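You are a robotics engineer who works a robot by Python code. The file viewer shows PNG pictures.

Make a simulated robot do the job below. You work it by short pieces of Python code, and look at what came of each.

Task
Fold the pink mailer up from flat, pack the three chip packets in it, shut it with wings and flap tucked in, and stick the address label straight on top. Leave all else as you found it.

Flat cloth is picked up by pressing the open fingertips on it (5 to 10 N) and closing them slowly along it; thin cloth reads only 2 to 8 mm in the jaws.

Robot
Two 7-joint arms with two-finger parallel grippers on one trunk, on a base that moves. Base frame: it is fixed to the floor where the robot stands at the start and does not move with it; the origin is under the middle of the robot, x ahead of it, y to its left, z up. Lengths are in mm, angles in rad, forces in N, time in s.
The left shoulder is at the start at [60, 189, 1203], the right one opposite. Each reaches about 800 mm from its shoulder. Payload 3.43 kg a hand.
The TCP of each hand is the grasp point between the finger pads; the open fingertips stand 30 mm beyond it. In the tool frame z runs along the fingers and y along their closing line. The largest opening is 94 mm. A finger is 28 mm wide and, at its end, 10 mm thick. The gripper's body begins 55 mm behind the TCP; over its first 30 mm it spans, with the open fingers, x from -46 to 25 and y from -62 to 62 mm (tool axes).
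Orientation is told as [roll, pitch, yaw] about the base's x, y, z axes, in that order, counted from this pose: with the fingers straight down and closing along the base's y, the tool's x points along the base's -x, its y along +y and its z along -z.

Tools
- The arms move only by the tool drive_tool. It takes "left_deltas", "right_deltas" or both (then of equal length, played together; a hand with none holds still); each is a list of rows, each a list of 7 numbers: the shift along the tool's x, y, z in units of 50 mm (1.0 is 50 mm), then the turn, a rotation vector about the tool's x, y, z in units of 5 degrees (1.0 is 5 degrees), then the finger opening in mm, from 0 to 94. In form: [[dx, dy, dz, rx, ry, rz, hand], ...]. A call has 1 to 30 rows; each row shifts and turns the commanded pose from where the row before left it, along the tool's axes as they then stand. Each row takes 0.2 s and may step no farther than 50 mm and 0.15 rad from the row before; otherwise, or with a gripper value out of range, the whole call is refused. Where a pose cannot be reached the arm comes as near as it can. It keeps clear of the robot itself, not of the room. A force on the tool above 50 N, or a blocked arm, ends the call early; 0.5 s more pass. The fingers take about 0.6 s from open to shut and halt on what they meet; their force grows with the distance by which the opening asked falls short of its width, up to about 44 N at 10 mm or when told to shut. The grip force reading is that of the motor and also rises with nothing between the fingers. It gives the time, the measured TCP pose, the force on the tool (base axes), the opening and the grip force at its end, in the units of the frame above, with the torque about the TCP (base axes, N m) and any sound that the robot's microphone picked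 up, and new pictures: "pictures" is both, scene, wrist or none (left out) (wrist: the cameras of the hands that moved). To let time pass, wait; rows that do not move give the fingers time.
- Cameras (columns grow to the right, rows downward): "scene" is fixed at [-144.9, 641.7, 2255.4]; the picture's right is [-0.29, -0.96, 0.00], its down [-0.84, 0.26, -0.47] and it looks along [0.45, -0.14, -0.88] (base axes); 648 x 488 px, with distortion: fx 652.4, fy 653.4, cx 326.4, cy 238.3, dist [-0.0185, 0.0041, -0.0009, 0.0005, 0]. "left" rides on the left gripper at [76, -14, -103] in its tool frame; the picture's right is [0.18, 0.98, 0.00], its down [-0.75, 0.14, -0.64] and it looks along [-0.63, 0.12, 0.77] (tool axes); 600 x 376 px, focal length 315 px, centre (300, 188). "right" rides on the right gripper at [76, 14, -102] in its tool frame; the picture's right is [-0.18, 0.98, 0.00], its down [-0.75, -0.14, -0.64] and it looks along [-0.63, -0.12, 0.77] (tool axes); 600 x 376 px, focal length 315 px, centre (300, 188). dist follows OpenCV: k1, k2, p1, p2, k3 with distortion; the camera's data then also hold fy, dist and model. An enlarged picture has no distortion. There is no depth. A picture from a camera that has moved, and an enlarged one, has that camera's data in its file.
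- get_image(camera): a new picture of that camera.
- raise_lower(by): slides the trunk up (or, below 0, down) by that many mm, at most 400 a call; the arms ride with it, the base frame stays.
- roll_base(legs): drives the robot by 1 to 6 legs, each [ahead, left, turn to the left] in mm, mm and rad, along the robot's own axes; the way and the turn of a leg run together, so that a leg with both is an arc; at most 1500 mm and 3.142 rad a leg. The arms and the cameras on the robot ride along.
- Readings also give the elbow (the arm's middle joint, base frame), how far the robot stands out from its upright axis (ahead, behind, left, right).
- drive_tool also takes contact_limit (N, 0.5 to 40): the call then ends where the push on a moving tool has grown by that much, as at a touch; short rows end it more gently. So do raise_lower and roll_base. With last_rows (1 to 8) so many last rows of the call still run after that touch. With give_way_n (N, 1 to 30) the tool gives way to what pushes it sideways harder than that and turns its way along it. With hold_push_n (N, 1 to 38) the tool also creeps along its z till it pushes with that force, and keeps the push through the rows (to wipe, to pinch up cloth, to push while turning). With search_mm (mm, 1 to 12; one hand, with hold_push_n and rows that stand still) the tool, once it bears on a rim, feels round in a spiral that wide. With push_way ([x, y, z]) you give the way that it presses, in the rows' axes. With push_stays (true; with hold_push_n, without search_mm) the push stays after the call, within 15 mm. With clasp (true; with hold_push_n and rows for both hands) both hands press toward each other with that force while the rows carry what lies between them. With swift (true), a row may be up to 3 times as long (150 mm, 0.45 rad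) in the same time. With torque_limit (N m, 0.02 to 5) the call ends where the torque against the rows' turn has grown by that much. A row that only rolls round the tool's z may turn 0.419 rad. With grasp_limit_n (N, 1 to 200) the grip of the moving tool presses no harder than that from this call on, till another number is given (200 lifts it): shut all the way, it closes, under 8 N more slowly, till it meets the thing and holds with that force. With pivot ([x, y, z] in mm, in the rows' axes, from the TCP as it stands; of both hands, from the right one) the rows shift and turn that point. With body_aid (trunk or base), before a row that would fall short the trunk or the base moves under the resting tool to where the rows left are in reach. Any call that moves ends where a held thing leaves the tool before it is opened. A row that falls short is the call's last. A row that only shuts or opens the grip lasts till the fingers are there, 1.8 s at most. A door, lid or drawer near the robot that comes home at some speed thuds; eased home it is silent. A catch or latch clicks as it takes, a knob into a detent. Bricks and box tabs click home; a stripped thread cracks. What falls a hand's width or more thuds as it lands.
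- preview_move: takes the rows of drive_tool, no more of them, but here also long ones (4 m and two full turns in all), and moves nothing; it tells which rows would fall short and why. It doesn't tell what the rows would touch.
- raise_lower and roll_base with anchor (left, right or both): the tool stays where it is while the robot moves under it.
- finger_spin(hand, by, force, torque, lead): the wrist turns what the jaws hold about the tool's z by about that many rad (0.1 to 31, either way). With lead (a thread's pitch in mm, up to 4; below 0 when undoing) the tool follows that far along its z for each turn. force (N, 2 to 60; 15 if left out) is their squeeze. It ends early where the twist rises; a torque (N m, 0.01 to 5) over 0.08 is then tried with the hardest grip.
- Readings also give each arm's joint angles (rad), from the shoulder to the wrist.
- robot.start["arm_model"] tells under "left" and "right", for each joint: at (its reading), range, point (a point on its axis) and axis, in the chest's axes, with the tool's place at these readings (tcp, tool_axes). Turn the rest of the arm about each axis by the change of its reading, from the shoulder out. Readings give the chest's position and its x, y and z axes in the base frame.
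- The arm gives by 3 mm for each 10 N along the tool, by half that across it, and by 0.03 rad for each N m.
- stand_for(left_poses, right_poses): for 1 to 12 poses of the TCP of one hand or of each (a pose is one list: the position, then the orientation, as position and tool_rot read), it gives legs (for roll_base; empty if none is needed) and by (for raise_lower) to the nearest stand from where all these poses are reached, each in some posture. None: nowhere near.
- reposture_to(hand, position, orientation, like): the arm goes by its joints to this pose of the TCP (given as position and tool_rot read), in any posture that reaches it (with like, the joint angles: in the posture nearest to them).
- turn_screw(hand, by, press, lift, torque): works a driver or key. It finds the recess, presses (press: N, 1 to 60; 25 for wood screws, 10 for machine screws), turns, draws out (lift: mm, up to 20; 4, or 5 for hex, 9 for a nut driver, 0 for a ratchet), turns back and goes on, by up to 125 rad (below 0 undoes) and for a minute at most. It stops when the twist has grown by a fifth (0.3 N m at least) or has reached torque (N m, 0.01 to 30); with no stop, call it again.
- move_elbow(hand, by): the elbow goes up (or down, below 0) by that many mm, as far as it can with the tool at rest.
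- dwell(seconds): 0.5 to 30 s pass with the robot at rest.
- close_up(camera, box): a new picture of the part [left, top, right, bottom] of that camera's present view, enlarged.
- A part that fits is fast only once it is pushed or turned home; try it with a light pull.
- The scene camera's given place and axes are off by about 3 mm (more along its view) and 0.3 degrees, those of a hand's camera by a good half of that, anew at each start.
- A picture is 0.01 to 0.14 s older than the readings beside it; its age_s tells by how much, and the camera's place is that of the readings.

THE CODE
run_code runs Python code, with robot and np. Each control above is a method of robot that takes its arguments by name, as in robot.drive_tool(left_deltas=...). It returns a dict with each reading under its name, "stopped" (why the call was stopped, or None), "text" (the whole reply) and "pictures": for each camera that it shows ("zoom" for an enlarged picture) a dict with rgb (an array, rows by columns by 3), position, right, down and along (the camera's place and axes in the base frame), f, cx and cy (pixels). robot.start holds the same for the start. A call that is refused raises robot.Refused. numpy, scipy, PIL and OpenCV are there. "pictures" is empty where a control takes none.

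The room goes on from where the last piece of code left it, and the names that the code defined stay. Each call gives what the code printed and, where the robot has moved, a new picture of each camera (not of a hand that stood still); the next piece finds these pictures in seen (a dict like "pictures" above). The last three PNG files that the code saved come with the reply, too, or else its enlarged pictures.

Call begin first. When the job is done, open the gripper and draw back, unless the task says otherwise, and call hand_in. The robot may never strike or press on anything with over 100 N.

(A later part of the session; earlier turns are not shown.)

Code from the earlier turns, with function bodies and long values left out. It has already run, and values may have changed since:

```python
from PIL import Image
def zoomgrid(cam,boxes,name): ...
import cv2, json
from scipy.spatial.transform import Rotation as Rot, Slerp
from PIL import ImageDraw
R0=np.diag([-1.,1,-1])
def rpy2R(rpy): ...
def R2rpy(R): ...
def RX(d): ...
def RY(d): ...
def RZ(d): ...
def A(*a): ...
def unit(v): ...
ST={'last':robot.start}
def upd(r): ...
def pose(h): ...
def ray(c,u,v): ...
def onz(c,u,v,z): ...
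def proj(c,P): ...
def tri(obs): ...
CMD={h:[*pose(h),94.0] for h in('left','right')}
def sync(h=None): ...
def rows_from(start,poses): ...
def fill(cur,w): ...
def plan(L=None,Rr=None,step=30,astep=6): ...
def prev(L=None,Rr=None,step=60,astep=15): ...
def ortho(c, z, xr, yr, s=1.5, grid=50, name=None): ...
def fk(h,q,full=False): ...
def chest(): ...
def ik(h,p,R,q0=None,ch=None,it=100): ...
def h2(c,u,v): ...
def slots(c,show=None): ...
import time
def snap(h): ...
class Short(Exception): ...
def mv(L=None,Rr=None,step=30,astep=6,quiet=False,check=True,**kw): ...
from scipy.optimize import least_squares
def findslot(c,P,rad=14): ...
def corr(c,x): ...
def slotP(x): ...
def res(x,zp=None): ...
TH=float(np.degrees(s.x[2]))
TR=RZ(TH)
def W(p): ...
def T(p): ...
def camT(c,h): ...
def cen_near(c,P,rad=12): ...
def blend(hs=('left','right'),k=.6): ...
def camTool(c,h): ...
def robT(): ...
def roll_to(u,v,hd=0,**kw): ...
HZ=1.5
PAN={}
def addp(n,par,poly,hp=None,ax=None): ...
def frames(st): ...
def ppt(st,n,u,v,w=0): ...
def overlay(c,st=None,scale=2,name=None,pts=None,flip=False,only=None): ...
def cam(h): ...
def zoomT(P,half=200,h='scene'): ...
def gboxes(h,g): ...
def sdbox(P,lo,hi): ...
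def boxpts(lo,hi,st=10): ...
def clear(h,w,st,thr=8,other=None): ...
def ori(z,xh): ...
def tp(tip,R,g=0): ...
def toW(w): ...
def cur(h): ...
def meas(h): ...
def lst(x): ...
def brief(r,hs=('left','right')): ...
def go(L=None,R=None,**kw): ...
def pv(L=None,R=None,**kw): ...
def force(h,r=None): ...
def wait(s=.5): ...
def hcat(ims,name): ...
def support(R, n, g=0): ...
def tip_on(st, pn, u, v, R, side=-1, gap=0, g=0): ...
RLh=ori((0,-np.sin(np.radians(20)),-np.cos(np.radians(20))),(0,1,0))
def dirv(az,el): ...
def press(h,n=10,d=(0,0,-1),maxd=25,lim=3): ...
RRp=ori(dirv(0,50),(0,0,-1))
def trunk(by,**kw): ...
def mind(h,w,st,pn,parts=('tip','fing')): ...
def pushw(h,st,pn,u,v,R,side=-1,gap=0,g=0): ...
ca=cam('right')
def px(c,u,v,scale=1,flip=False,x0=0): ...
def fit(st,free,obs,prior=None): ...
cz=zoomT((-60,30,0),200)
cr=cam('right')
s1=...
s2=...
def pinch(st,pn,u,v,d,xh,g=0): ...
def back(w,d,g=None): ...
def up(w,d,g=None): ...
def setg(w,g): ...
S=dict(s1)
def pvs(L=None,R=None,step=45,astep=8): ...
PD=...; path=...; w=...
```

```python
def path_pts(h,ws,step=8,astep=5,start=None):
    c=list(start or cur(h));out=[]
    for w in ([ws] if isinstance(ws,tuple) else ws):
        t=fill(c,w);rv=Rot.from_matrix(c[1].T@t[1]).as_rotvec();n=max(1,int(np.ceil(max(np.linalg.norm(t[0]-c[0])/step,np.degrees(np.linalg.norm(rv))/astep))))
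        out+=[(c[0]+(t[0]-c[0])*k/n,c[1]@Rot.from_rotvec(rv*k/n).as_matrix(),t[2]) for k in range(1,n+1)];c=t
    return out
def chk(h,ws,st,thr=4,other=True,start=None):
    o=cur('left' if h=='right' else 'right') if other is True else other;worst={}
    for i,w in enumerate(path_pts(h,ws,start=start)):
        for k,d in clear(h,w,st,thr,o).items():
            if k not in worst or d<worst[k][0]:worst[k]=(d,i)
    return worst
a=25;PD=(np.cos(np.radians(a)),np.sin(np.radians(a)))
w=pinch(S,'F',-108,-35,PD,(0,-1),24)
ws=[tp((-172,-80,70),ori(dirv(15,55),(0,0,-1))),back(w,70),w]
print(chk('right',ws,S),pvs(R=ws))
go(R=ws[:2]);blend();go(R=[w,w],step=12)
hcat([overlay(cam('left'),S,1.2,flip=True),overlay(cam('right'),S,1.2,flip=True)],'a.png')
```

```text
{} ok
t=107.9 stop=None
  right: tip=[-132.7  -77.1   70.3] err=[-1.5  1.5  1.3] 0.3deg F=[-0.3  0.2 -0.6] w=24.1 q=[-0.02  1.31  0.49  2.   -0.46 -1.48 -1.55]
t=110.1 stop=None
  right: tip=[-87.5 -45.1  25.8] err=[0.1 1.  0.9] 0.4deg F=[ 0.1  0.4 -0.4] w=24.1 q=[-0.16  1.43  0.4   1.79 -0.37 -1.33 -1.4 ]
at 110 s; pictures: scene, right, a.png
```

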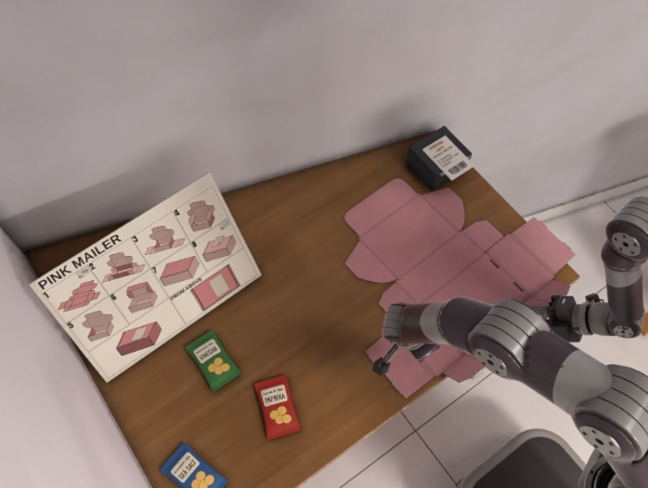

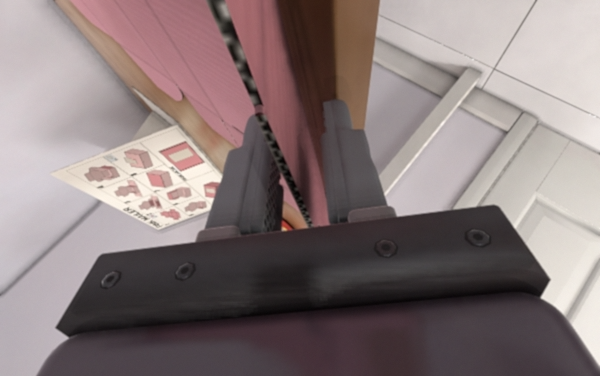

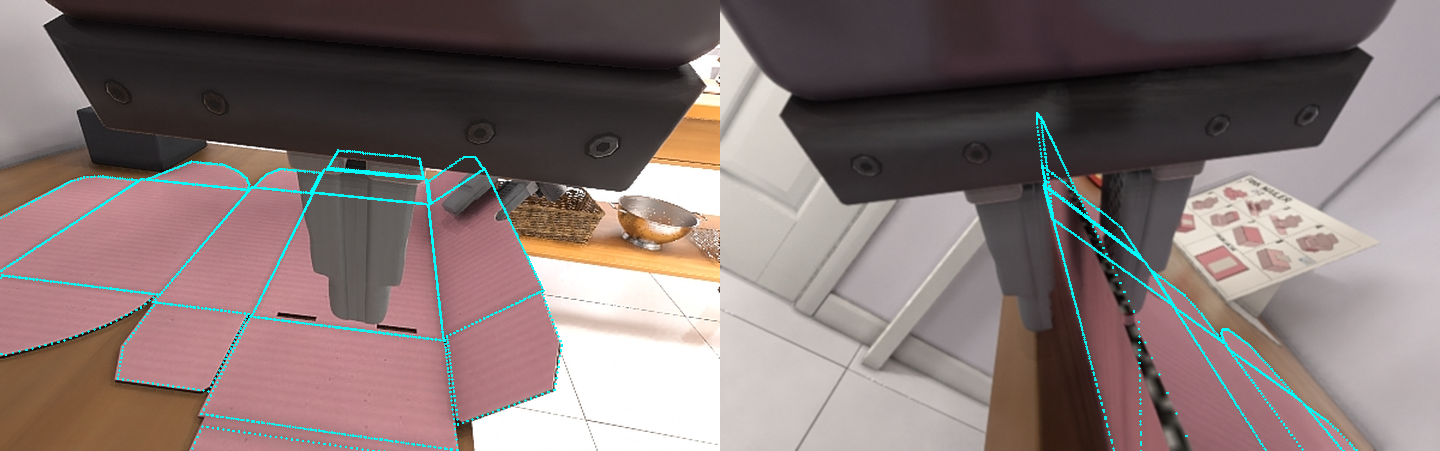

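```python
def moment(h,r=None):
    r=r or ST['last'];return np.array(r[h+'_moment'])@TR
def grip(h,g,n=1,**kw):
    w=setg(cur(h),g);return go(**{'L' if h=='left' else 'R':[w]*n},**kw)
grip('right',0,2)
PF=lambda st,g=0:pinch(st,'F',-108,-35,PD,(0,-1),g)
S=dict(u=0,v=0,yaw=0,F=44)
go(R=[PF(dict(S,z=-1))],step=4,astep=1.5)
for th in(70,95,116):
    go(R=[PF(dict(S,F=t,z=-1.5)) for t in np.linspace(S['F'],th,7)[1:]],quiet=True);S['F']=th;wait(.6);brief(ST['last'],('right',));print(th,moment('right'))
hcat([overlay(cam('left'),S,1.2,flip=True),overlay(cam('right'),None,1.2,flip=True)],'a.png')
```

```text
t=110.9 stop=None
  right: tip=[-87.1 -45.5  26. ] err=[0.5 0.6 1.1] 0.5deg F=[ 0.1 -0.1  0. ] w=7.1 q=[-0.16  1.43  0.4   1.79 -0.37 -1.32 -1.4 ]
t=112.3 stop=None
  right: tip=[-97.5 -35.8  24.2] err=[ 1.  -0.7  0.1] 0.3deg F=[ 0.6 -0.9  2.3] w=7.1 q=[-0.28  1.43  0.42  1.8  -0.22 -1.39 -1.32]
t=114.5 stop=None
  right: tip=[-85.9 -36.3  33. ] err=[-0.3 -1.3  1. ] 0.2deg F=[-1.3 -0.9  6.4] w=7.2 q=[-0.18  1.26  0.25  1.85 -0.56 -0.73 -0.95]
70 [-0.477 -0.232 -0.15 ]
t=116.6 stop=None
  right: tip=[-70.7 -36.3  35. ] err=[ 0.3 -1.3  1.1] 0.2deg F=[-1.  -0.7  5.5] w=7.1 q=[-0.14  1.43 -0.12  1.69 -1.89 -0.47  0.51]
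95 [ 0.006 -0.076  0.02 ]
t=118.9 stop=None
  right: tip=[-58.5 -37.2  32.3] err=[ 0.7 -2.1  1.8] 0.3deg F=[ 1.1 -0.6  6.2] w=7.1 q=[-0.11  1.7  -0.25  1.2  -2.55 -0.98  1.33]
116 [-0.057 -0.108  0.06 ]
at 119 s; pictures: scene, right, a.png
```

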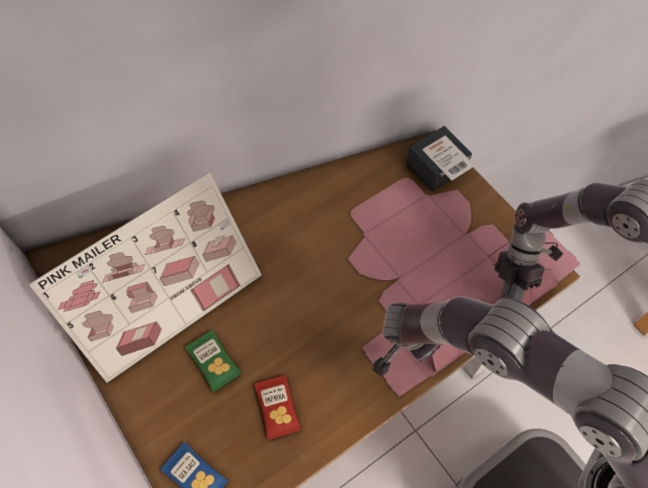

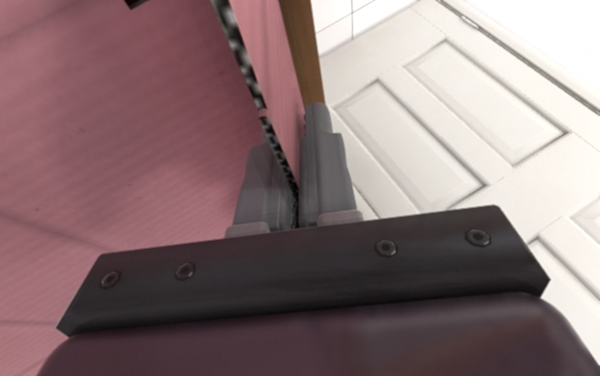

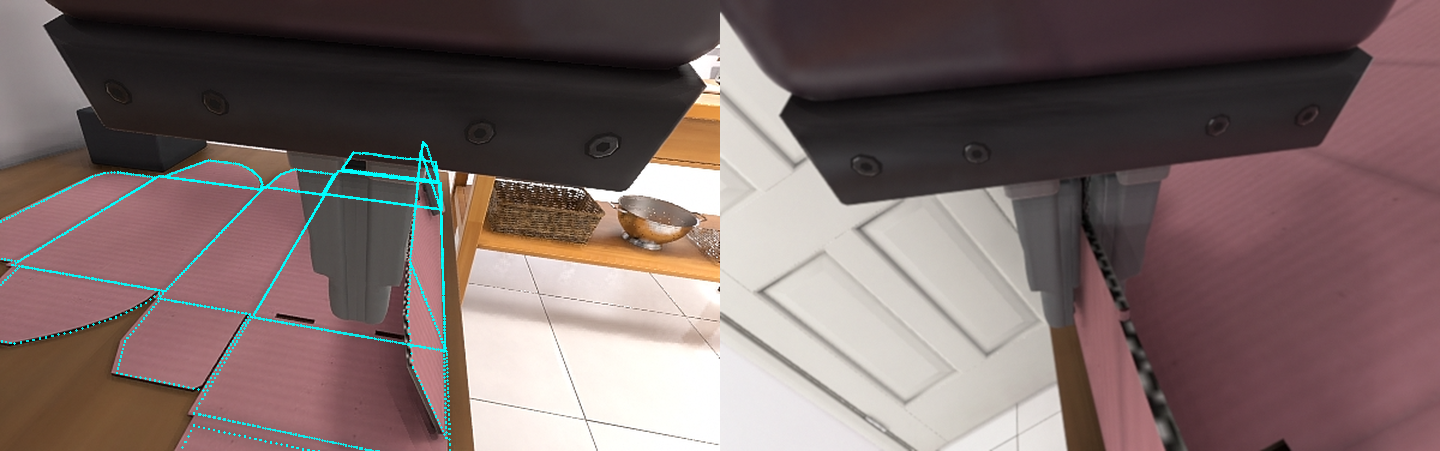

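```python
z=robot.close_up(camera='right',box=[200,80,400,240])['pictures']['zoom'];Image.fromarray(z['rgb']).save('a.png')
print(ST['last']['right_grip_force'])
def hingeM(h,P,ax):
    r=ST['last'];p=T(r[h+'_position']);return (moment(h)+np.cross(p-P,force(h))/1000)@ax
for th in(116,110,104,98,92,86):
    go(R=[PF(dict(S,F=th,z=-.5))],astep=3,quiet=True);S['F']=th
    m=[]
    for k in range(3): wait(.5);m.append(hingeM('right',A(-74,0,1.5),A(0,1,0)))
    print(th,np.round(m,3),force('right').round(1),ST['last']['right_width'])
```

```text
44.1
116 [-0.188 -0.191 -0.173] [0.5 0.  4.1] 7.1
110 [-0.135 -0.173 -0.113] [0.3 0.1 3.9] 7.1
104 [-0.108 -0.14  -0.037] [ 0.1 -0.1  0.2] 7.1
98 [-0.098 -0.042 -0.075] [-0.2  0.4  2.9] 7.1
92 [-0.047 -0.076 -0.016] [-0.2 -0.7  3.4] 7.1
86 [ 0.022  0.025 -0.034] [-0.9 -0.1  2.8] 7.1
at 132 s; pictures: scene, right, a.png
```

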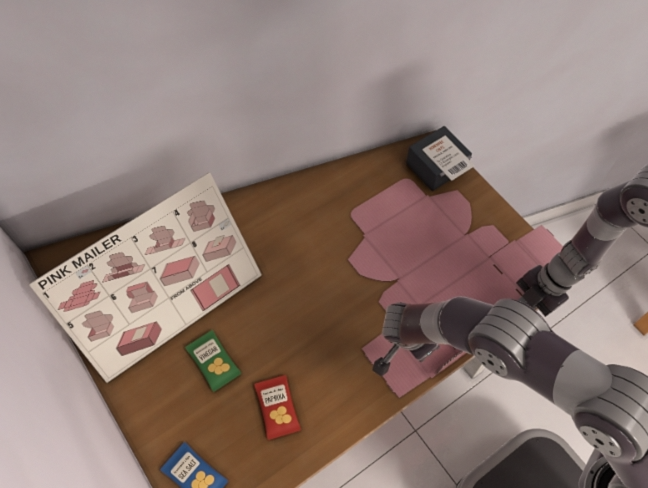

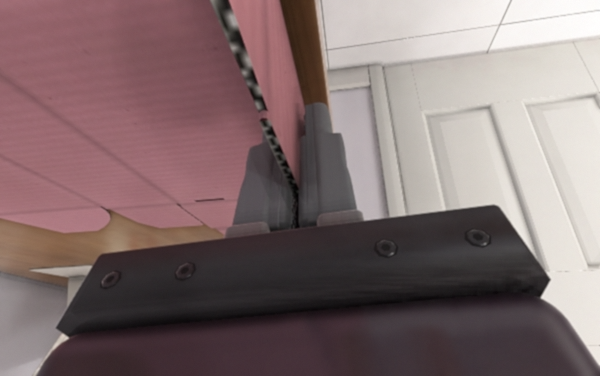

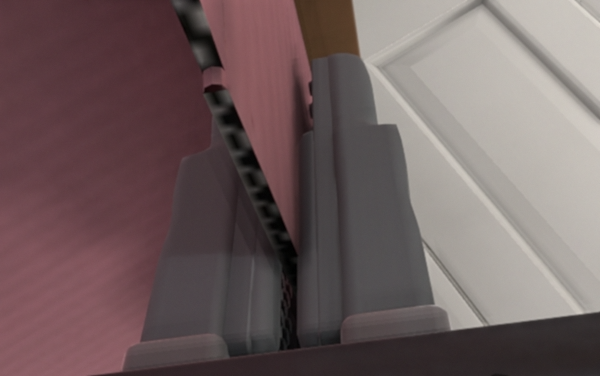

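```python
def chest_at(u,v,hd,z): return (W(A(u,v,z)),RZ(TH+hd))
SEEDS=[[0,.8,.5,1.2,0,-.5,0],[0,1.2,.3,1.2,1.5,-1,0],[0,1.2,.3,1.2,-1.5,-1,0],[0,1.2,.3,1.2,1.5,-1,2],[0,1.2,.3,1.2,-1.5,-1,-2],[0,1.2,.3,1.2,1.5,-1,-2],[0,1.2,.3,1.2,-1.5,-1,2],[0,.8,.5,1.2,0,.5,1.5],[0,.8,.5,1.2,0,.5,-1.5]]
def ikT(h,w,ch=None,seeds=None):
    out=[]
    for q0 in seeds or SEEDS:
        q,e,a=ik(h,*toW(w)[:2],q0=q0,ch=ch,it=60)
        if e<1 and a<.5: out.append(q)
    return out
def track(h,ws,q0,ch=None):
    q=q0;out=[]
    for w in ws:
        q,e,a=ik(h,*toW(w)[:2],q0=q,ch=ch,it=40);out.append((q,e,a))
    return out
a=30;ED=(-np.sin(np.radians(a)),-np.cos(np.radians(a)))
PE=lambda st,g=0:pinch(st,'eBL',122,131,ED,(1,0),g)
def tilted(p,z=0,u=0,v=0,yaw=0,**k):
    # blank pitched up by p about the front crease, which lies at height z
    R=RZ(yaw)@RY(-p);t=A(u,v,0)+RZ(yaw)@A(-74,0,z+HZ)-R@A(-74,0,HZ)
    return dict(u=t[0],v=t[1],z=t[2],yaw=yaw,pitch=-p,**k)
for st in(tilted(30,20,F=100,B=-5),dict(F=88,B=60),dict(F=88,B=90),dict(F=88,B=119)):
    print(clear('left',PE(st),st,8))
for stand in[(-400,130,-15,420),(-380,130,-20,400),(-380,160,-25,400),(-350,160,-25,380),(-420,100,-25,400)]:
    ch=chest_at(*stand);print(stand)
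    st=tilted(30,20,F=100,B=-5)
    for w in(back(PE(st),60),PE(st),PE(dict(B=60)),PE(dict(B=119))):
        q=ikT('left',w,ch,SEEDS[1:4]);print('  L',[np.round(x,2) for x in q[:1]])
    q=ikT('right',PF(st),ch,[[0,1.2,.3,1.8,-.5,-.8,-1]]);print('  R',np.round(q,2))
```

```text
{'tip+:eBL': -1.5, 'fing+:eBL': -1.5, 'tip-:eBL': -1.5, 'fing-:eBL': -1.5}
{'tip+:eBL': -1.5, 'fing+:eBL': -1.5, 'tip-:eBL': -1.5, 'fing-:eBL': -1.5}
{'tip+:eBL': -1.5, 'fing+:eBL': -1.5, 'tip-:eBL': -1.5, 'fing-:eBL': -1.5}
{'tip+:eBL': -1.5, 'fing+:eBL': -1.5, 'tip-:eBL': -1.5, 'fing-:eBL': -1.5}
(-400, 130, -15, 420)
  L [array([ 0.43,  1.75,  0.06,  0.45, -2.18, -1.9 , -1.25])]
  L [array([ 0.34,  1.54,  0.26,  0.67, -2.15, -1.73, -1.39])]
  L [array([ 0.35,  1.4 ,  0.47,  0.8 , -2.09, -1.33, -2.09])]
  L [array([ 0.39,  1.06,  0.82,  1.35, -1.39, -1.13,  2.48])]
  R [[ 0.01  0.95  0.36  2.14 -0.85 -0.71 -1.15]]
(-380, 130, -20, 400)
  L [array([ 0.55,  1.41,  0.29,  0.79, -2.25, -1.78, -1.45])]
  L [array([ 0.45,  1.31,  0.4 ,  0.92, -2.18, -1.65, -1.54])]
  L [array([ 0.46,  1.21,  0.59,  0.99, -2.09, -1.28, -2.22])]
  L [array([ 0.53,  0.91,  0.96,  1.43, -1.41, -1.14,  2.4 ])]
  R [[-0.07  0.88  0.34  2.2  -0.87 -0.7  -1.13]]
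(-380, 160, -25, 400)
  L [array([ 0.6 ,  1.34,  0.35,  0.88, -2.24, -1.72, -1.5 ])]
  L [array([ 0.5 ,  1.26,  0.44,  0.99, -2.15, -1.6 , -1.57])]
  L [array([ 0.51,  1.17,  0.63,  1.04, -2.04, -1.24, -2.26])]
  L [array([ 0.56,  0.86,  1.05,  1.41, -1.33, -1.15,  2.37])]
  R [[-0.06  0.91  0.28  2.15 -1.04 -0.63 -1.03]]
(-350, 160, -25, 380)
  L [array([ 0.61,  1.16,  0.45,  1.06, -2.26, -1.65, -1.59])]
  L [array([ 0.5 ,  1.1 ,  0.53,  1.16, -2.16, -1.55, -1.66])]
  L [array([ 0.51,  1.02,  0.72,  1.19, -2.01, -1.2 , -2.35])]
  L [array([ 0.57,  0.74,  1.14,  1.51, -1.32, -1.17,  2.3 ])]
  R [[-0.02  0.82  0.32  2.26 -1.01 -0.65 -1.13]]
(-420, 100, -25, 400)
  L [array([ 0.7 ,  1.66,  0.09,  0.53, -2.26, -1.95, -1.31])]
  L [array([ 0.61,  1.45,  0.28,  0.76, -2.24, -1.77, -1.45])]
  L [array([ 0.63,  1.32,  0.48,  0.88, -2.19, -1.37, -2.13])]
  L [array([ 0.74,  1.01,  0.77,  1.44, -1.56, -1.12,  2.48])]
  R [[-0.31  0.93  0.24  2.09 -0.93 -0.61 -0.88]]
at 132 s; pictures: none, as the robot has not moved
```

```python
def nf(d): return {k:v for k,v in d.items() if not (k.startswith(('tip','fing')) and k.split(':')[1] in IGN)}
IGN=('eBL',)
for a in(28,33,38):
    ED=(-np.sin(np.radians(a)),-np.cos(np.radians(a)))
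    PE=lambda st,g=0:pinch(st,'eBL',122,134,ED,(-1,0),g)
    print(a,[nf(clear('left',PE(st),st,25)) for st in(tilted(30,20,F=100,B=-5),dict(F=88,B=40),dict(F=88,B=90),dict(F=88,B=119))])
a=33;ED=(-np.sin(np.radians(a)),-np.cos(np.radians(a)))
ch=chest_at(-390,130,-18,420);st=tilted(30,20,F=100,B=-5)
q=ikT('left',back(PE(st),60),ch,SEEDS[1:7]);print(np.round(q,2))
for x in track('left',[PE(st)]+[PE(dict(B=b)) for b in(45,60,75,90,105,119)],q[0],ch):print(np.round(x[0],2),round(x[1],1))
print(ST['last']['left_joint angles'])
```

```text
28 [{'tip+:B': 15.0, 'tip-:B': 15.0, 'body:wL': 18.7, 'cam:iL': 21.7}, {'tip+:B': 15.0, 'tip-:B': 15.0, 'body:wL': 18.7, 'cam:iL': 20.4, 'tip+:table': 16.7, 'fing+:table': 22.7, 'tip-:table': 24.4, 'body:table': -3.7, 'body2:table': 5.1, 'wrist:table': 23.1, 'cam:table': 9.3}, {'tip+:B': 15.0, 'tip-:B': 15.0, 'body:wL': 18.7, 'cam:iL': 15.4, 'cam:table': 18.4}, {'tip+:B': 15.0, 'tip-:B': 15.0, 'body:wL': 18.7, 'cam:iL': -0.9, 'cam:table': 0.7}]
33 [{'tip+:B': 13.9, 'tip-:B': 13.9, 'tip+:wL': 24.8, 'fing+:wL': 24.8, 'tip-:wL': 24.8, 'fing-:wL': 24.8, 'body:wL': 10.2}, {'tip+:B': 13.9, 'tip-:B': 13.9, 'tip+:wL': 24.8, 'fing+:wL': 24.8, 'tip-:wL': 24.8, 'fing-:wL': 24.8, 'body:wL': 10.2, 'tip+:table': 17.1, 'fing+:table': 24.6, 'tip-:table': 24.8, 'body:table': 1.1, 'body2:table': 11.6, 'cam:table': 17.8}, {'tip+:B': 13.9, 'tip-:B': 13.9, 'tip+:wL': 24.8, 'fing+:wL': 24.8, 'tip-:wL': 24.8, 'fing-:wL': 24.8, 'body:wL': 10.2}, {'tip+:B': 13.9, 'tip-:B': 13.9, 'tip+:wL': 24.8, 'fing+:wL': 24.8, 'tip-:wL': 24.8, 'fing-:wL': 24.8, 'body:wL': 10.2, 'cam:iL': 9.8, 'cam:table': 12.3}]
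38 [{'tip+:B': 12.9, 'tip-:B': 12.9, 'tip+:wL': 22.3, 'fing+:wL': 22.1, 'fbase+:wL': 23.0, 'tip-:wL': 22.3, 'fing-:wL': 22.1, 'fbase-:wL': 23.0, 'body:wL': 1.9, 'body2:wL': 20.8}, {'tip+:B': 12.9, 'tip-:B': 12.9, 'tip+:wL': 22.3, 'fing+:wL': 22.1, 'fbase+:wL': 23.0, 'tip-:wL': 22.3, 'fing-:wL': 22.1, 'fbase-:wL': 23.0, 'body:wL': 1.9, 'body2:wL': 20.8, 'tip+:table': 17.6, 'body:table': 5.8, 'body2:table': 18.0}, {'tip+:B': 12.9, 'tip-:B': 12.9, 'tip+:wL': 22.3, 'fing+:wL': 22.1, 'fbase+:wL': 23.0, 'tip-:wL': 22.3, 'fing-:wL': 22.1, 'fbase-:wL': 23.0, 'body:wL': 1.9, 'body2:wL': 20.8}, {'tip+:B': 12.9, 'tip-:B': 12.9, 'tip+:wL': 22.3, 'fing+:wL': 22.1, 'fbase+:wL': 23.0, 'tip-:wL': 22.3, 'fing-:wL': 22.1, 'fbase-:wL': 23.0, 'body:wL': 1.9, 'body2:wL': 20.8, 'cam:iL': 21.5, 'cam:table': 24.0}]
[[ 0.49  1.69 -0.01  0.68 -2.26 -1.86  1.79]
 [ 0.49  1.73 -0.1   0.74 -2.26 -1.85  1.79]
 [ 0.49  1.67  0.03  0.64 -2.26 -1.86  1.8 ]]
[ 0.4   1.54  0.12  0.89 -2.21 -1.69  1.67] 0.0
[ 0.4   1.65  0.15  0.79 -2.2  -1.48  1.35] 0.0
[ 0.41  1.39  0.33  1.04 -2.12 -1.26  0.97] 0.0
[ 0.42  1.19  0.49  1.22 -1.97 -1.09  0.57] 0.0
[ 0.43  1.05  0.66  1.33 -1.75 -1.01  0.12] 0.0
[ 0.45  0.97  0.83  1.37 -1.52 -1.02 -0.33] 0.0
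[ 0.47  0.94  0.97  1.35 -1.35 -1.1  -0.72] 0.0
[0.209, 0.789, 0.759, 1.096, 0.579, 0.656, -2.283]
at 132 s; pictures: none, as the robot has not moved
```

```python
go(R=[PF(dict(S,F=t,z=-1)) for t in(95,105,113,119,119,110,100,90)],quiet=True)
S['F']=90
grip('right',24,2)
go(R=[back(cur('right'),75)],step=15)
go(L=[tp((-70,260,110),ori(dirv(-90,55),(0,1,0)))])
cl=cam('left');cr=cam('right')
hcat([overlay(cl,S,1.3,flip=True),overlay(cr,S,1.3,flip=True)],'a.png')
```

```text
t=136.2 stop=None
  right: tip=[-74.9 -36.2  33.8] err=[-0.8 -1.1 -0.7] 0.3deg F=[0.1 0.2 0.7] w=23.8 q=[-0.14  1.35  0.01  1.72 -1.57 -0.43  0.16]
t=137.8 stop=None
  right: tip=[-75.3 -68.2 101.5] err=[-1.3 -1.5 -1. ] 0.2deg F=[ 0.6 -0.5  0.3] w=23.8 q=[-0.06  1.15 -0.01  1.9  -1.72 -0.44  0.24]
t=139.5 stop=None
  left: tip=[-71.7 260.6 108.2] err=[-1.6  0.6 -1.9] 0.2deg F=[-1.  -0.2 -0.4] w=0.0 q=[ 0.51  0.89  0.79  1.02  0.69  0.91 -2.64]
at 140 s; pictures: scene, right, left, a.png
```

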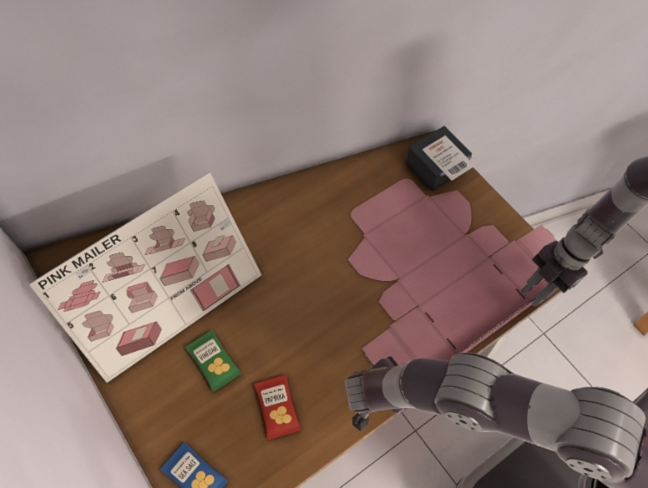

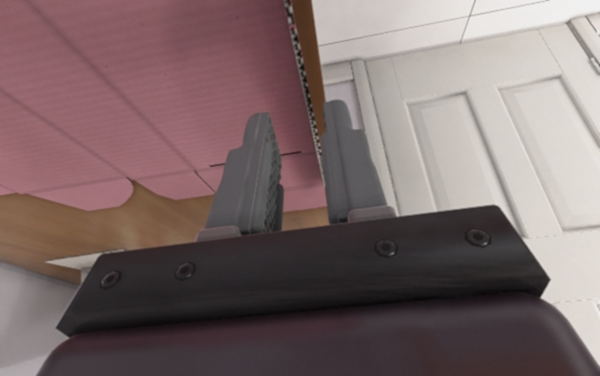

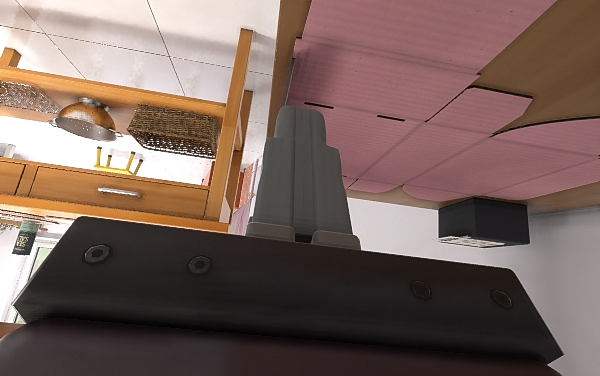

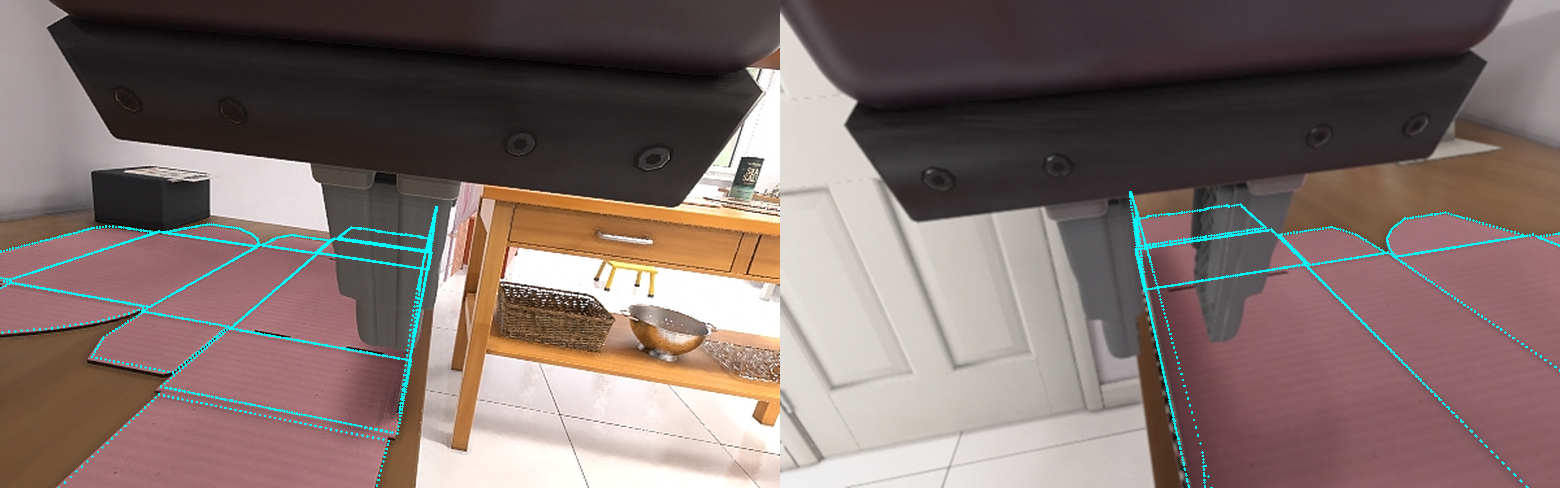

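```python
from scipy.ndimage import map_coordinates
def armpts(h):
    cp,cR=chest();P,RR,pts,axs=fk(h,ST['last'][h+'_joint angles'],True);return T(cp+pts@cR.T)
def robmask(c):
    H,Wd=c['rgb'].shape[:2];m=np.zeros((H,Wd),np.uint8)
    def hull(P):
        P=P[(P-c['position'])@c['along']>8]
        if len(P)>2: cv2.fillConvexPoly(m,cv2.convexHull(np.clip(proj({k:v for k,v in c.items() if k!='dist'},P),-4000,4000).astype(np.int32)),1)
    for h in('left','right'):
        p,R,g=meas(h);own=np.linalg.norm(p+R@A(76,0,-103)-c['position'])<30
        for b,(lo,hi) in gboxes(h,g).items():
            if own and b in('cam','stalk','wrist'):continue
            hull(boxpts(lo-1.5,hi+1.5,12)@R.T+p)
        if not own:
            q=armpts(h);sph=boxpts(A(-1,-1,-1),A(1,1,1),1);sph/=np.linalg.norm(sph,axis=1)[:,None]
            for i,j,r_ in((0,1,85),(1,2,70),(2,3,68),(3,5,55)):hull(np.vstack([q[i]+sph*r_,q[j]+sph*r_]))
    return m
def prep(c):
    im=c['rgb'];f=im.astype(float)
    pink=((f[...,0]>1.2*f[...,1])&(f[...,2]>.93*f[...,1])&(f[...,2]<1.25*f[...,1])&(f[...,0]>55)).astype(np.uint8)
    pink=cv2.morphologyEx(pink,cv2.MORPH_OPEN,np.ones((3,3)))
    e=cv2.Canny(cv2.GaussianBlur(im,(0,0),1.1),14,30,L2gradient=True)>0
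    rm=robmask(c);e&=(cv2.dilate(pink,np.ones((7,7)))>0)&(rm==0)
    c['dt']=cv2.distanceTransform((~e).astype(np.uint8),cv2.DIST_L2,5);c['rm']=cv2.dilate(rm,np.ones((7,7)));c['e']=e;return c
def visible(c,st):
    F=frames(st);out={};o=c['position'];H,Wd=c['rgb'].shape[:2]
    for n,p in PAN.items():
        P=p['edge'][::2]@F[n][0].T+F[n][1];ok=(P-o)@c['along']>30;uv=proj(c,P);ok&=(uv[:,0]>3)&(uv[:,0]<Wd-4)&(uv[:,1]>3)&(uv[:,1]<H-4)
        iu=np.clip(np.nan_to_num(uv),0,[Wd-1,H-1]).astype(int);ok&=c['rm'][iu[:,1],iu[:,0]]==0
        for m_,q in PAN.items():
            R,t=F[m_];Pl=(P-t)@R;ol=(o-t)@R
            with np.errstate(all='ignore'): s=(HZ-ol[2])/(Pl[:,2]-ol[2])
            k=np.where(ok&(s>0)&((1-s)*np.linalg.norm(Pl-ol,axis=1)>4))[0]
            pl=q['poly'][:,:2].astype(np.float32)
            for i in k:
                X=ol+s[i]*(Pl[i]-ol)
                if cv2.pointPolygonTest(pl,(float(X[0]),float(X[1])),True)>-1:ok[i]=False
        # creases that lie flat show only faintly
        out[n]=p['edge'][::2][ok]
    return out
def afit(st,free,cams,scales=(6,2.5,1.5),verbose=True):
    st=dict(st)
    for c in cams:
        if 'dt' not in c:prep(c)
    for sc in scales:
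        V=[visible(c,st) for c in cams]
        def rs(x):
            s=dict(st);s.update(zip(free,x));F=frames(s);o=[]
            for c,v in zip(cams,V):
                P=np.vstack([v[n]@F[n][0].T+F[n][1] for n in v])
                if not len(P):continue
                uv=proj(c,P);o.append(map_coordinates(c['dt'],[uv[:,1],uv[:,0]],order=1,mode='nearest')*np.linalg.norm(P-c['position'],axis=1)/c['f'])
            return np.r_[np.concatenate(o),(x-x0)*.05]
        x0=np.array([st.get(k,0) for k in free],float)
        def jac(x): return np.array([(rs(x+e)-rs(x-e))/.6 for e in np.eye(len(x))*.3]).T
        s=least_squares(rs,x0,jac=jac,loss='cauchy',f_scale=sc,max_nfev=25)
        st.update({k:round(float(x),1) for k,x in zip(free,s.x)})
    if verbose:print({k:st[k] for k in free},'inl',round(float((np.abs(s.fun)<2).mean()),2),len(s.fun))
    return st
def look(st,free,hs=('left','right','scene'),P=None,half=260,name='a.png',scale=1.15):
    cs=[prep(zoomT(P or (st.get('u',0),st.get('v',0),60),half) if h=='scene' else cam(h)) for h in hs]
    if free: st=afit(st,free,cs)
    ims=[]
    for h,c in zip(hs,cs):
        v=visible(c,st);F=frames(st);I=overlay(c,None,scale);d=ImageDraw.Draw(I)
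        P_=np.vstack([v[n]@F[n][0].T+F[n][1] for n in v])
        if len(P_):
            for a,b in (proj(c,P_)+.5)*scale:d.ellipse([a-1,b-1,a+1,b+1],fill=(0,255,255))
        ims.append(I.rotate(180) if c['down'][2]>0 else I)
    w_=[i for h,i in zip(hs,ims) if h!='scene'];s_=[i for h,i in zip(hs,ims) if h=='scene']
    if w_:hcat(w_,name)
    if s_:s_[0].save('scene_'+name)
    ST['cs']=dict(zip(hs,cs));return st
t0=time.time();S=look(S,['u','v','yaw','F']);print(time.time()-t0)
```

```text
{'u': 1.9, 'v': 0.0, 'yaw': 0.2, 'F': 85.1} inl 0.69 1960
4.6009721755981445
at 140 s; pictures: a.png, scene_a.png
```

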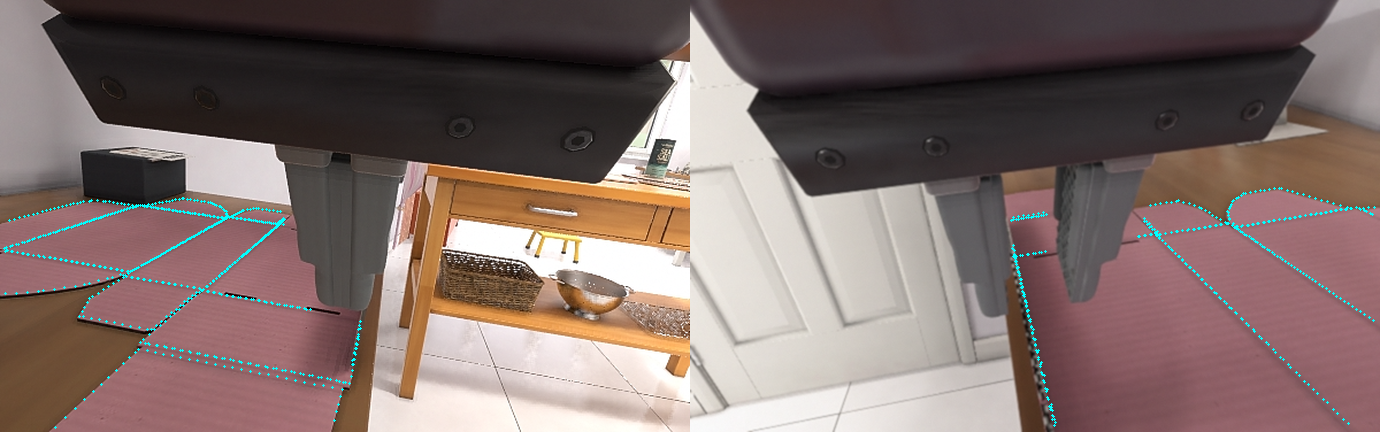

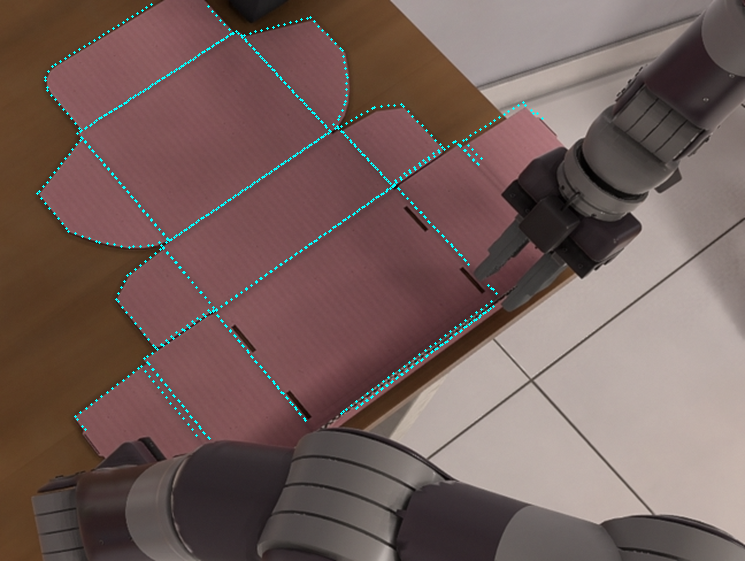

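```python
go(L=[up(cur('left'),110)],R=[up(cur('right'),110)])
roll_to(-390,130,-18)
trunk(-40)
print(cur('left')[0],cur('right')[0])
stT=tilted(30,20,F=100,B=-5)
wpre=back(PE(tilted(30,40,F=100,B=-5),50),110)
print(wpre[0])
q=ikT('left',wpre,None,SEEDS[1:7]);print(np.round(q,2))
```

```text
t=140.9 stop=None
  left: tip=[-68.9 261.2 220.4] err=[1.1 1.2 0.3] 0.2deg F=[-0.6 -0.4 -0.5] w=0.0 q=[ 0.5   0.72  0.41  1.49  0.66  0.96 -2.59]
  right: tip=[-74.7 -68.6 212.3] err=[-0.6 -1.8 -0.2] 0.3deg F=[ 0.8 -0.3  0. ] w=23.8 q=[-0.06  0.81 -0.02  2.05 -2.1  -0.51  0.67]
robot (array([-388.623,  124.663]), np.float64(-18.611810266385586)) None []
chest z 437.5 None
[111.627 252.776 205.3  ] [ -9.853 -85.694 199.3  ]
[166.78  251.414 168.01 ]
[]
at 145 s; pictures: scene, right, left
```

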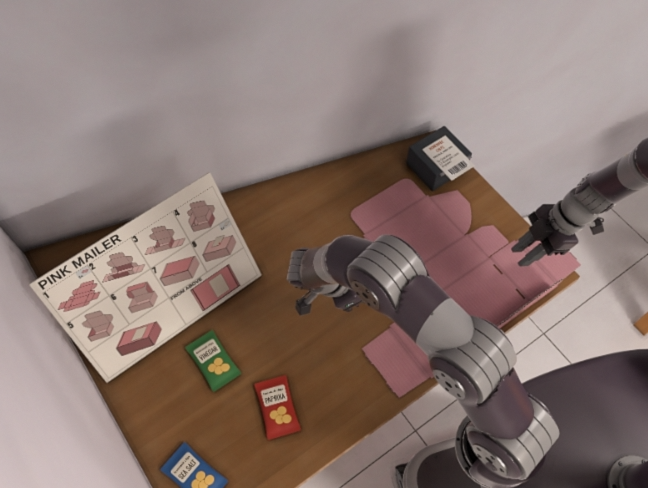

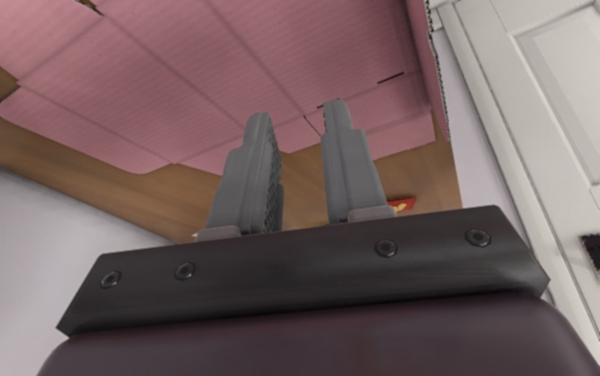

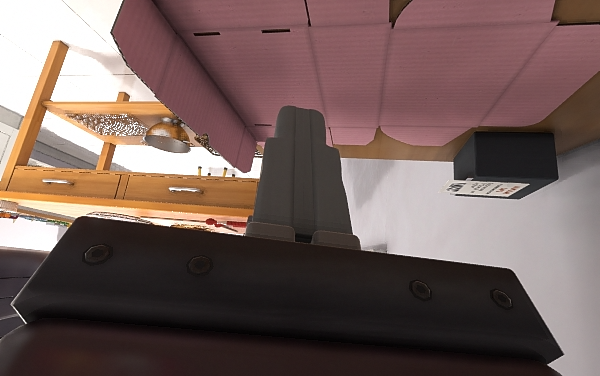

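```python
S=look(S,['u','v','yaw','F','eFL','eFR'],hs=('left','right'))
Rs=PE(tilted(35,20,B=-5))[1]
for tip in[(70,230,170),(90,220,150)]:
    w=tp(tip,Rs,50);q=ikT('left',w,None,SEEDS[1:7]);print(np.round(q,2))
for st in(tilted(30,20,B=-5),tilted(35,20,B=-5),tilted(35,20,yaw=10,B=-5)):
    print([np.round(ikT('left',back(PE(st),d),None,SEEDS[2:3]),2) for d in(0,55)])
```

```text
{'u': -2.2, 'v': -0.2, 'yaw': -0.1, 'F': 86.1, 'eFL': 1.6, 'eFR': 8.4} inl 0.78 1315
[[ 0.62  1.3   0.2   1.14 -2.42 -1.67  1.45]
 [ 0.62  1.36  0.09  1.21 -2.42 -1.66  1.45]
 [ 0.62  1.27  0.27  1.09 -2.42 -1.67  1.46]]
[[ 0.59  1.43  0.15  1.   -2.38 -1.7   1.51]
 [ 0.59  1.48  0.04  1.07 -2.38 -1.7   1.5 ]
 [ 0.59  1.4   0.21  0.95 -2.38 -1.71  1.52]]
[array([[ 0.41,  1.64,  0.01,  0.94, -2.22, -1.68,  1.64]]), array([[ 0.5 ,  1.76, -0.09,  0.72, -2.27, -1.84,  1.76]])]
[array([[ 0.42,  1.49,  0.07,  1.1 , -2.23, -1.58,  1.51]]), array([[ 0.5 ,  1.56, -0.  ,  0.96, -2.3 , -1.71,  1.59]])]
[array([[ 0.5 ,  1.33,  0.2 ,  1.35, -2.14, -1.43,  1.35]]), array([[ 0.6 ,  1.35,  0.14,  1.28, -2.24, -1.52,  1.42]])]
at 145 s; pictures: a.png
```

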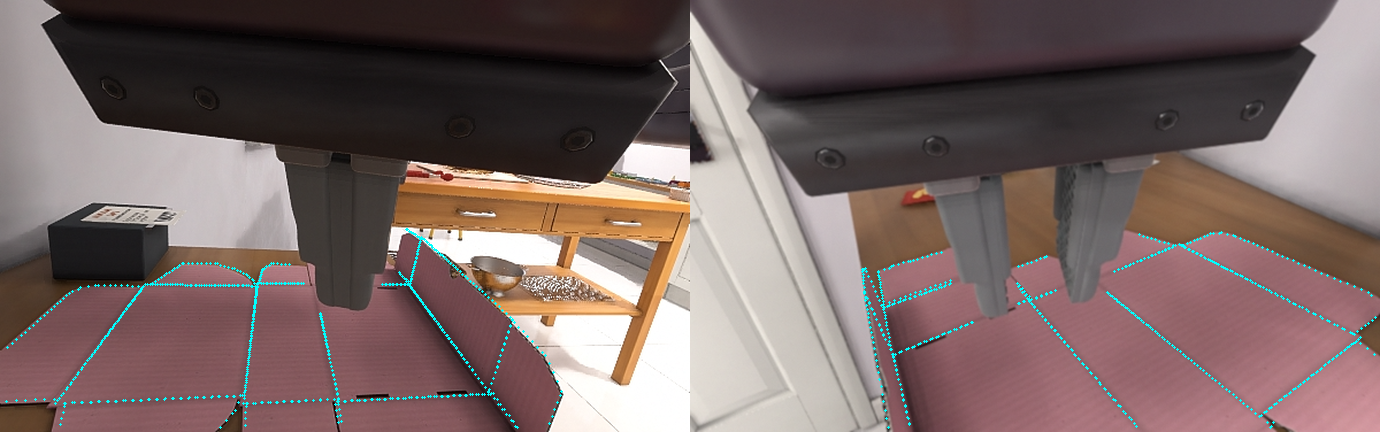

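```python
S.update(eFL=0,eFR=0,u=-1.5,v=0,yaw=0)
xr=(-.9,0,-.45)
wsL=[tp((40,270,190),RZ(-18)@R0,50),tp((110,260,190),ori(dirv(-25,45),xr),50),tp((100,230,180),ori(dirv(-75,28),xr),50),tp((95,228,150),Rs,50)]
print(chk('left',wsL,S,10),pvs(L=wsL))
w=PF(S,26)
wsR=[back(w,80),w]
print(chk('right',wsR,S,6),pvs(R=wsR))
```

```text
{} n=25 left hand would fall short: row 20, 21, 22, 23, 24, 25 (row 20: joint 6 at its end (1 is at the shoulder); short by 5.0 mm and 0.192 rad; another posture of the arm reaches the last pose; with body_aid the robot looks for a place from which the rows are in rea
{} ok
at 145 s; pictures: scene
```

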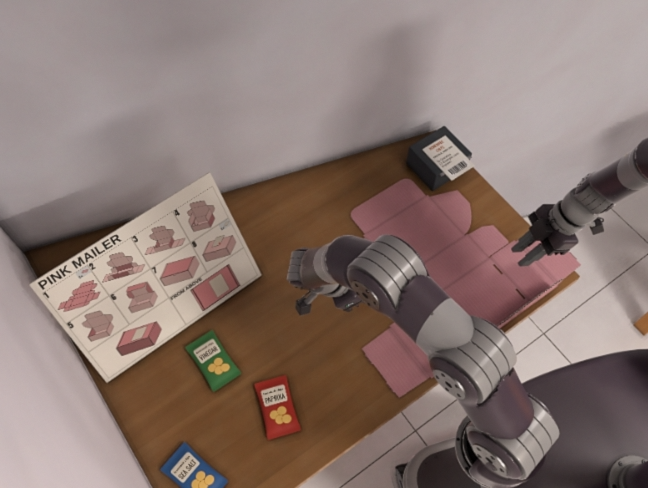

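```python
wsL=[tp((40,290,190),RZ(-5)@R0,50),tp((130,290,200),ori(dirv(0,25),(0,0,-1)),50),tp((120,250,190),ori(dirv(-50,25),(-.5,0,-.8)),50),tp((95,228,150),Rs,50)]
print(chk('left',wsL,S,10),pvs(L=wsL))
```

```text
{} n=30 left hand would fall short: row 14, 15, 16, 17, 18, 19, 22, 23, 24, 25, 26, 27, 28, 29, 30 (row 14: joint 2 at its end (1 is at the shoulder); short by 4.0 mm and 0.07 rad; another posture of the arm reaches the last pose; with body_aid the robot looks for a p
at 145 s; pictures: scene
```

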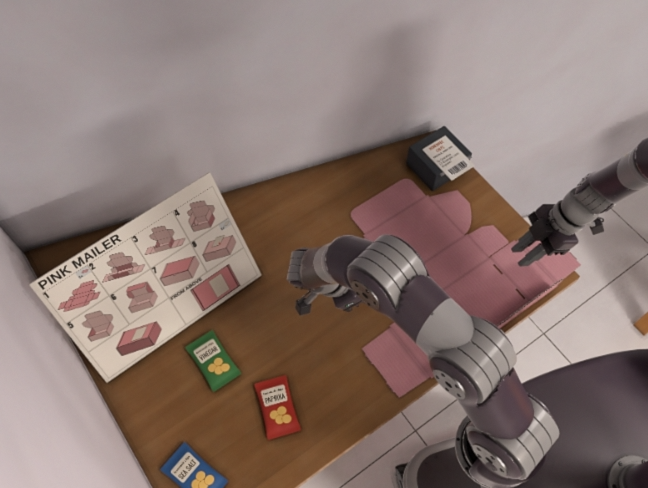

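```python
wsL=[tp((70,290,130),RZ(-5)@R0,50),tp((215,280,130),ori(dirv(0,30),(0,0,-1)),50),tp((170,230,150),ori(dirv(-50,25),(-.5,0,-.8)),50),tp((95,228,150),Rs,50)]
print(chk('left',wsL,S,10),pvs(L=wsL))
```

```text
{} ok
at 145 s; pictures: scene
```

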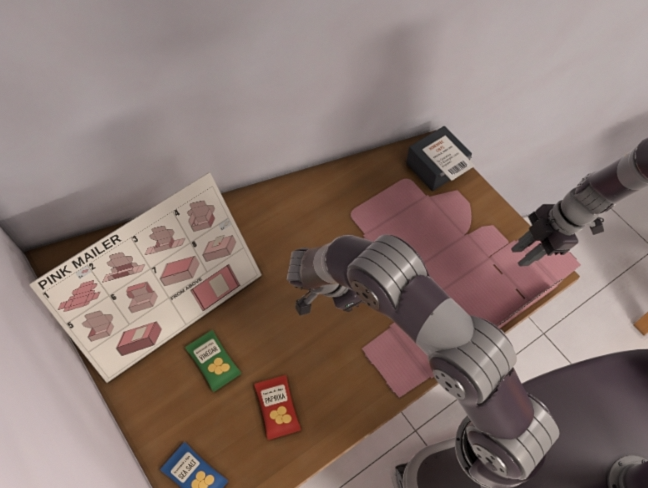

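```python
go(L=wsL,step=35,astep=7);blend(('left',))
go(R=wsR[0]);blend(('right',));go(R=[w,w],step=15)
S=look(S,[],hs=('left','right','scene'))
```

```text
t=155.2 stop=None
  left: tip=[ 95.6 226.5 148.9] err=[ 0.6 -1.5 -1.2] 0.1deg F=[-1.   0.1  0.8] w=49.8 q=[ 0.6   1.51 -0.01  1.07 -2.39 -1.72  1.52]
t=156.6 stop=None
  right: tip=[-80.9 -68.4 105.9] err=[ 2.   0.4 -1.9] 0.3deg F=[-0.1 -0.3 -0.8] w=26.0 q=[-0.    0.83  0.24  2.07 -1.75 -0.44 -0.15]
t=158.3 stop=None
  right: tip=[-76.5 -35.5  34.4] err=[ 1.2 -0.5 -0.9] 0.3deg F=[-0.   0.2  0.1] w=26.0 q=[-0.12  0.97  0.4   1.86 -1.42 -0.44 -0.39]
at 158 s; pictures: scene, right, left, a.png, scene_a.png
```

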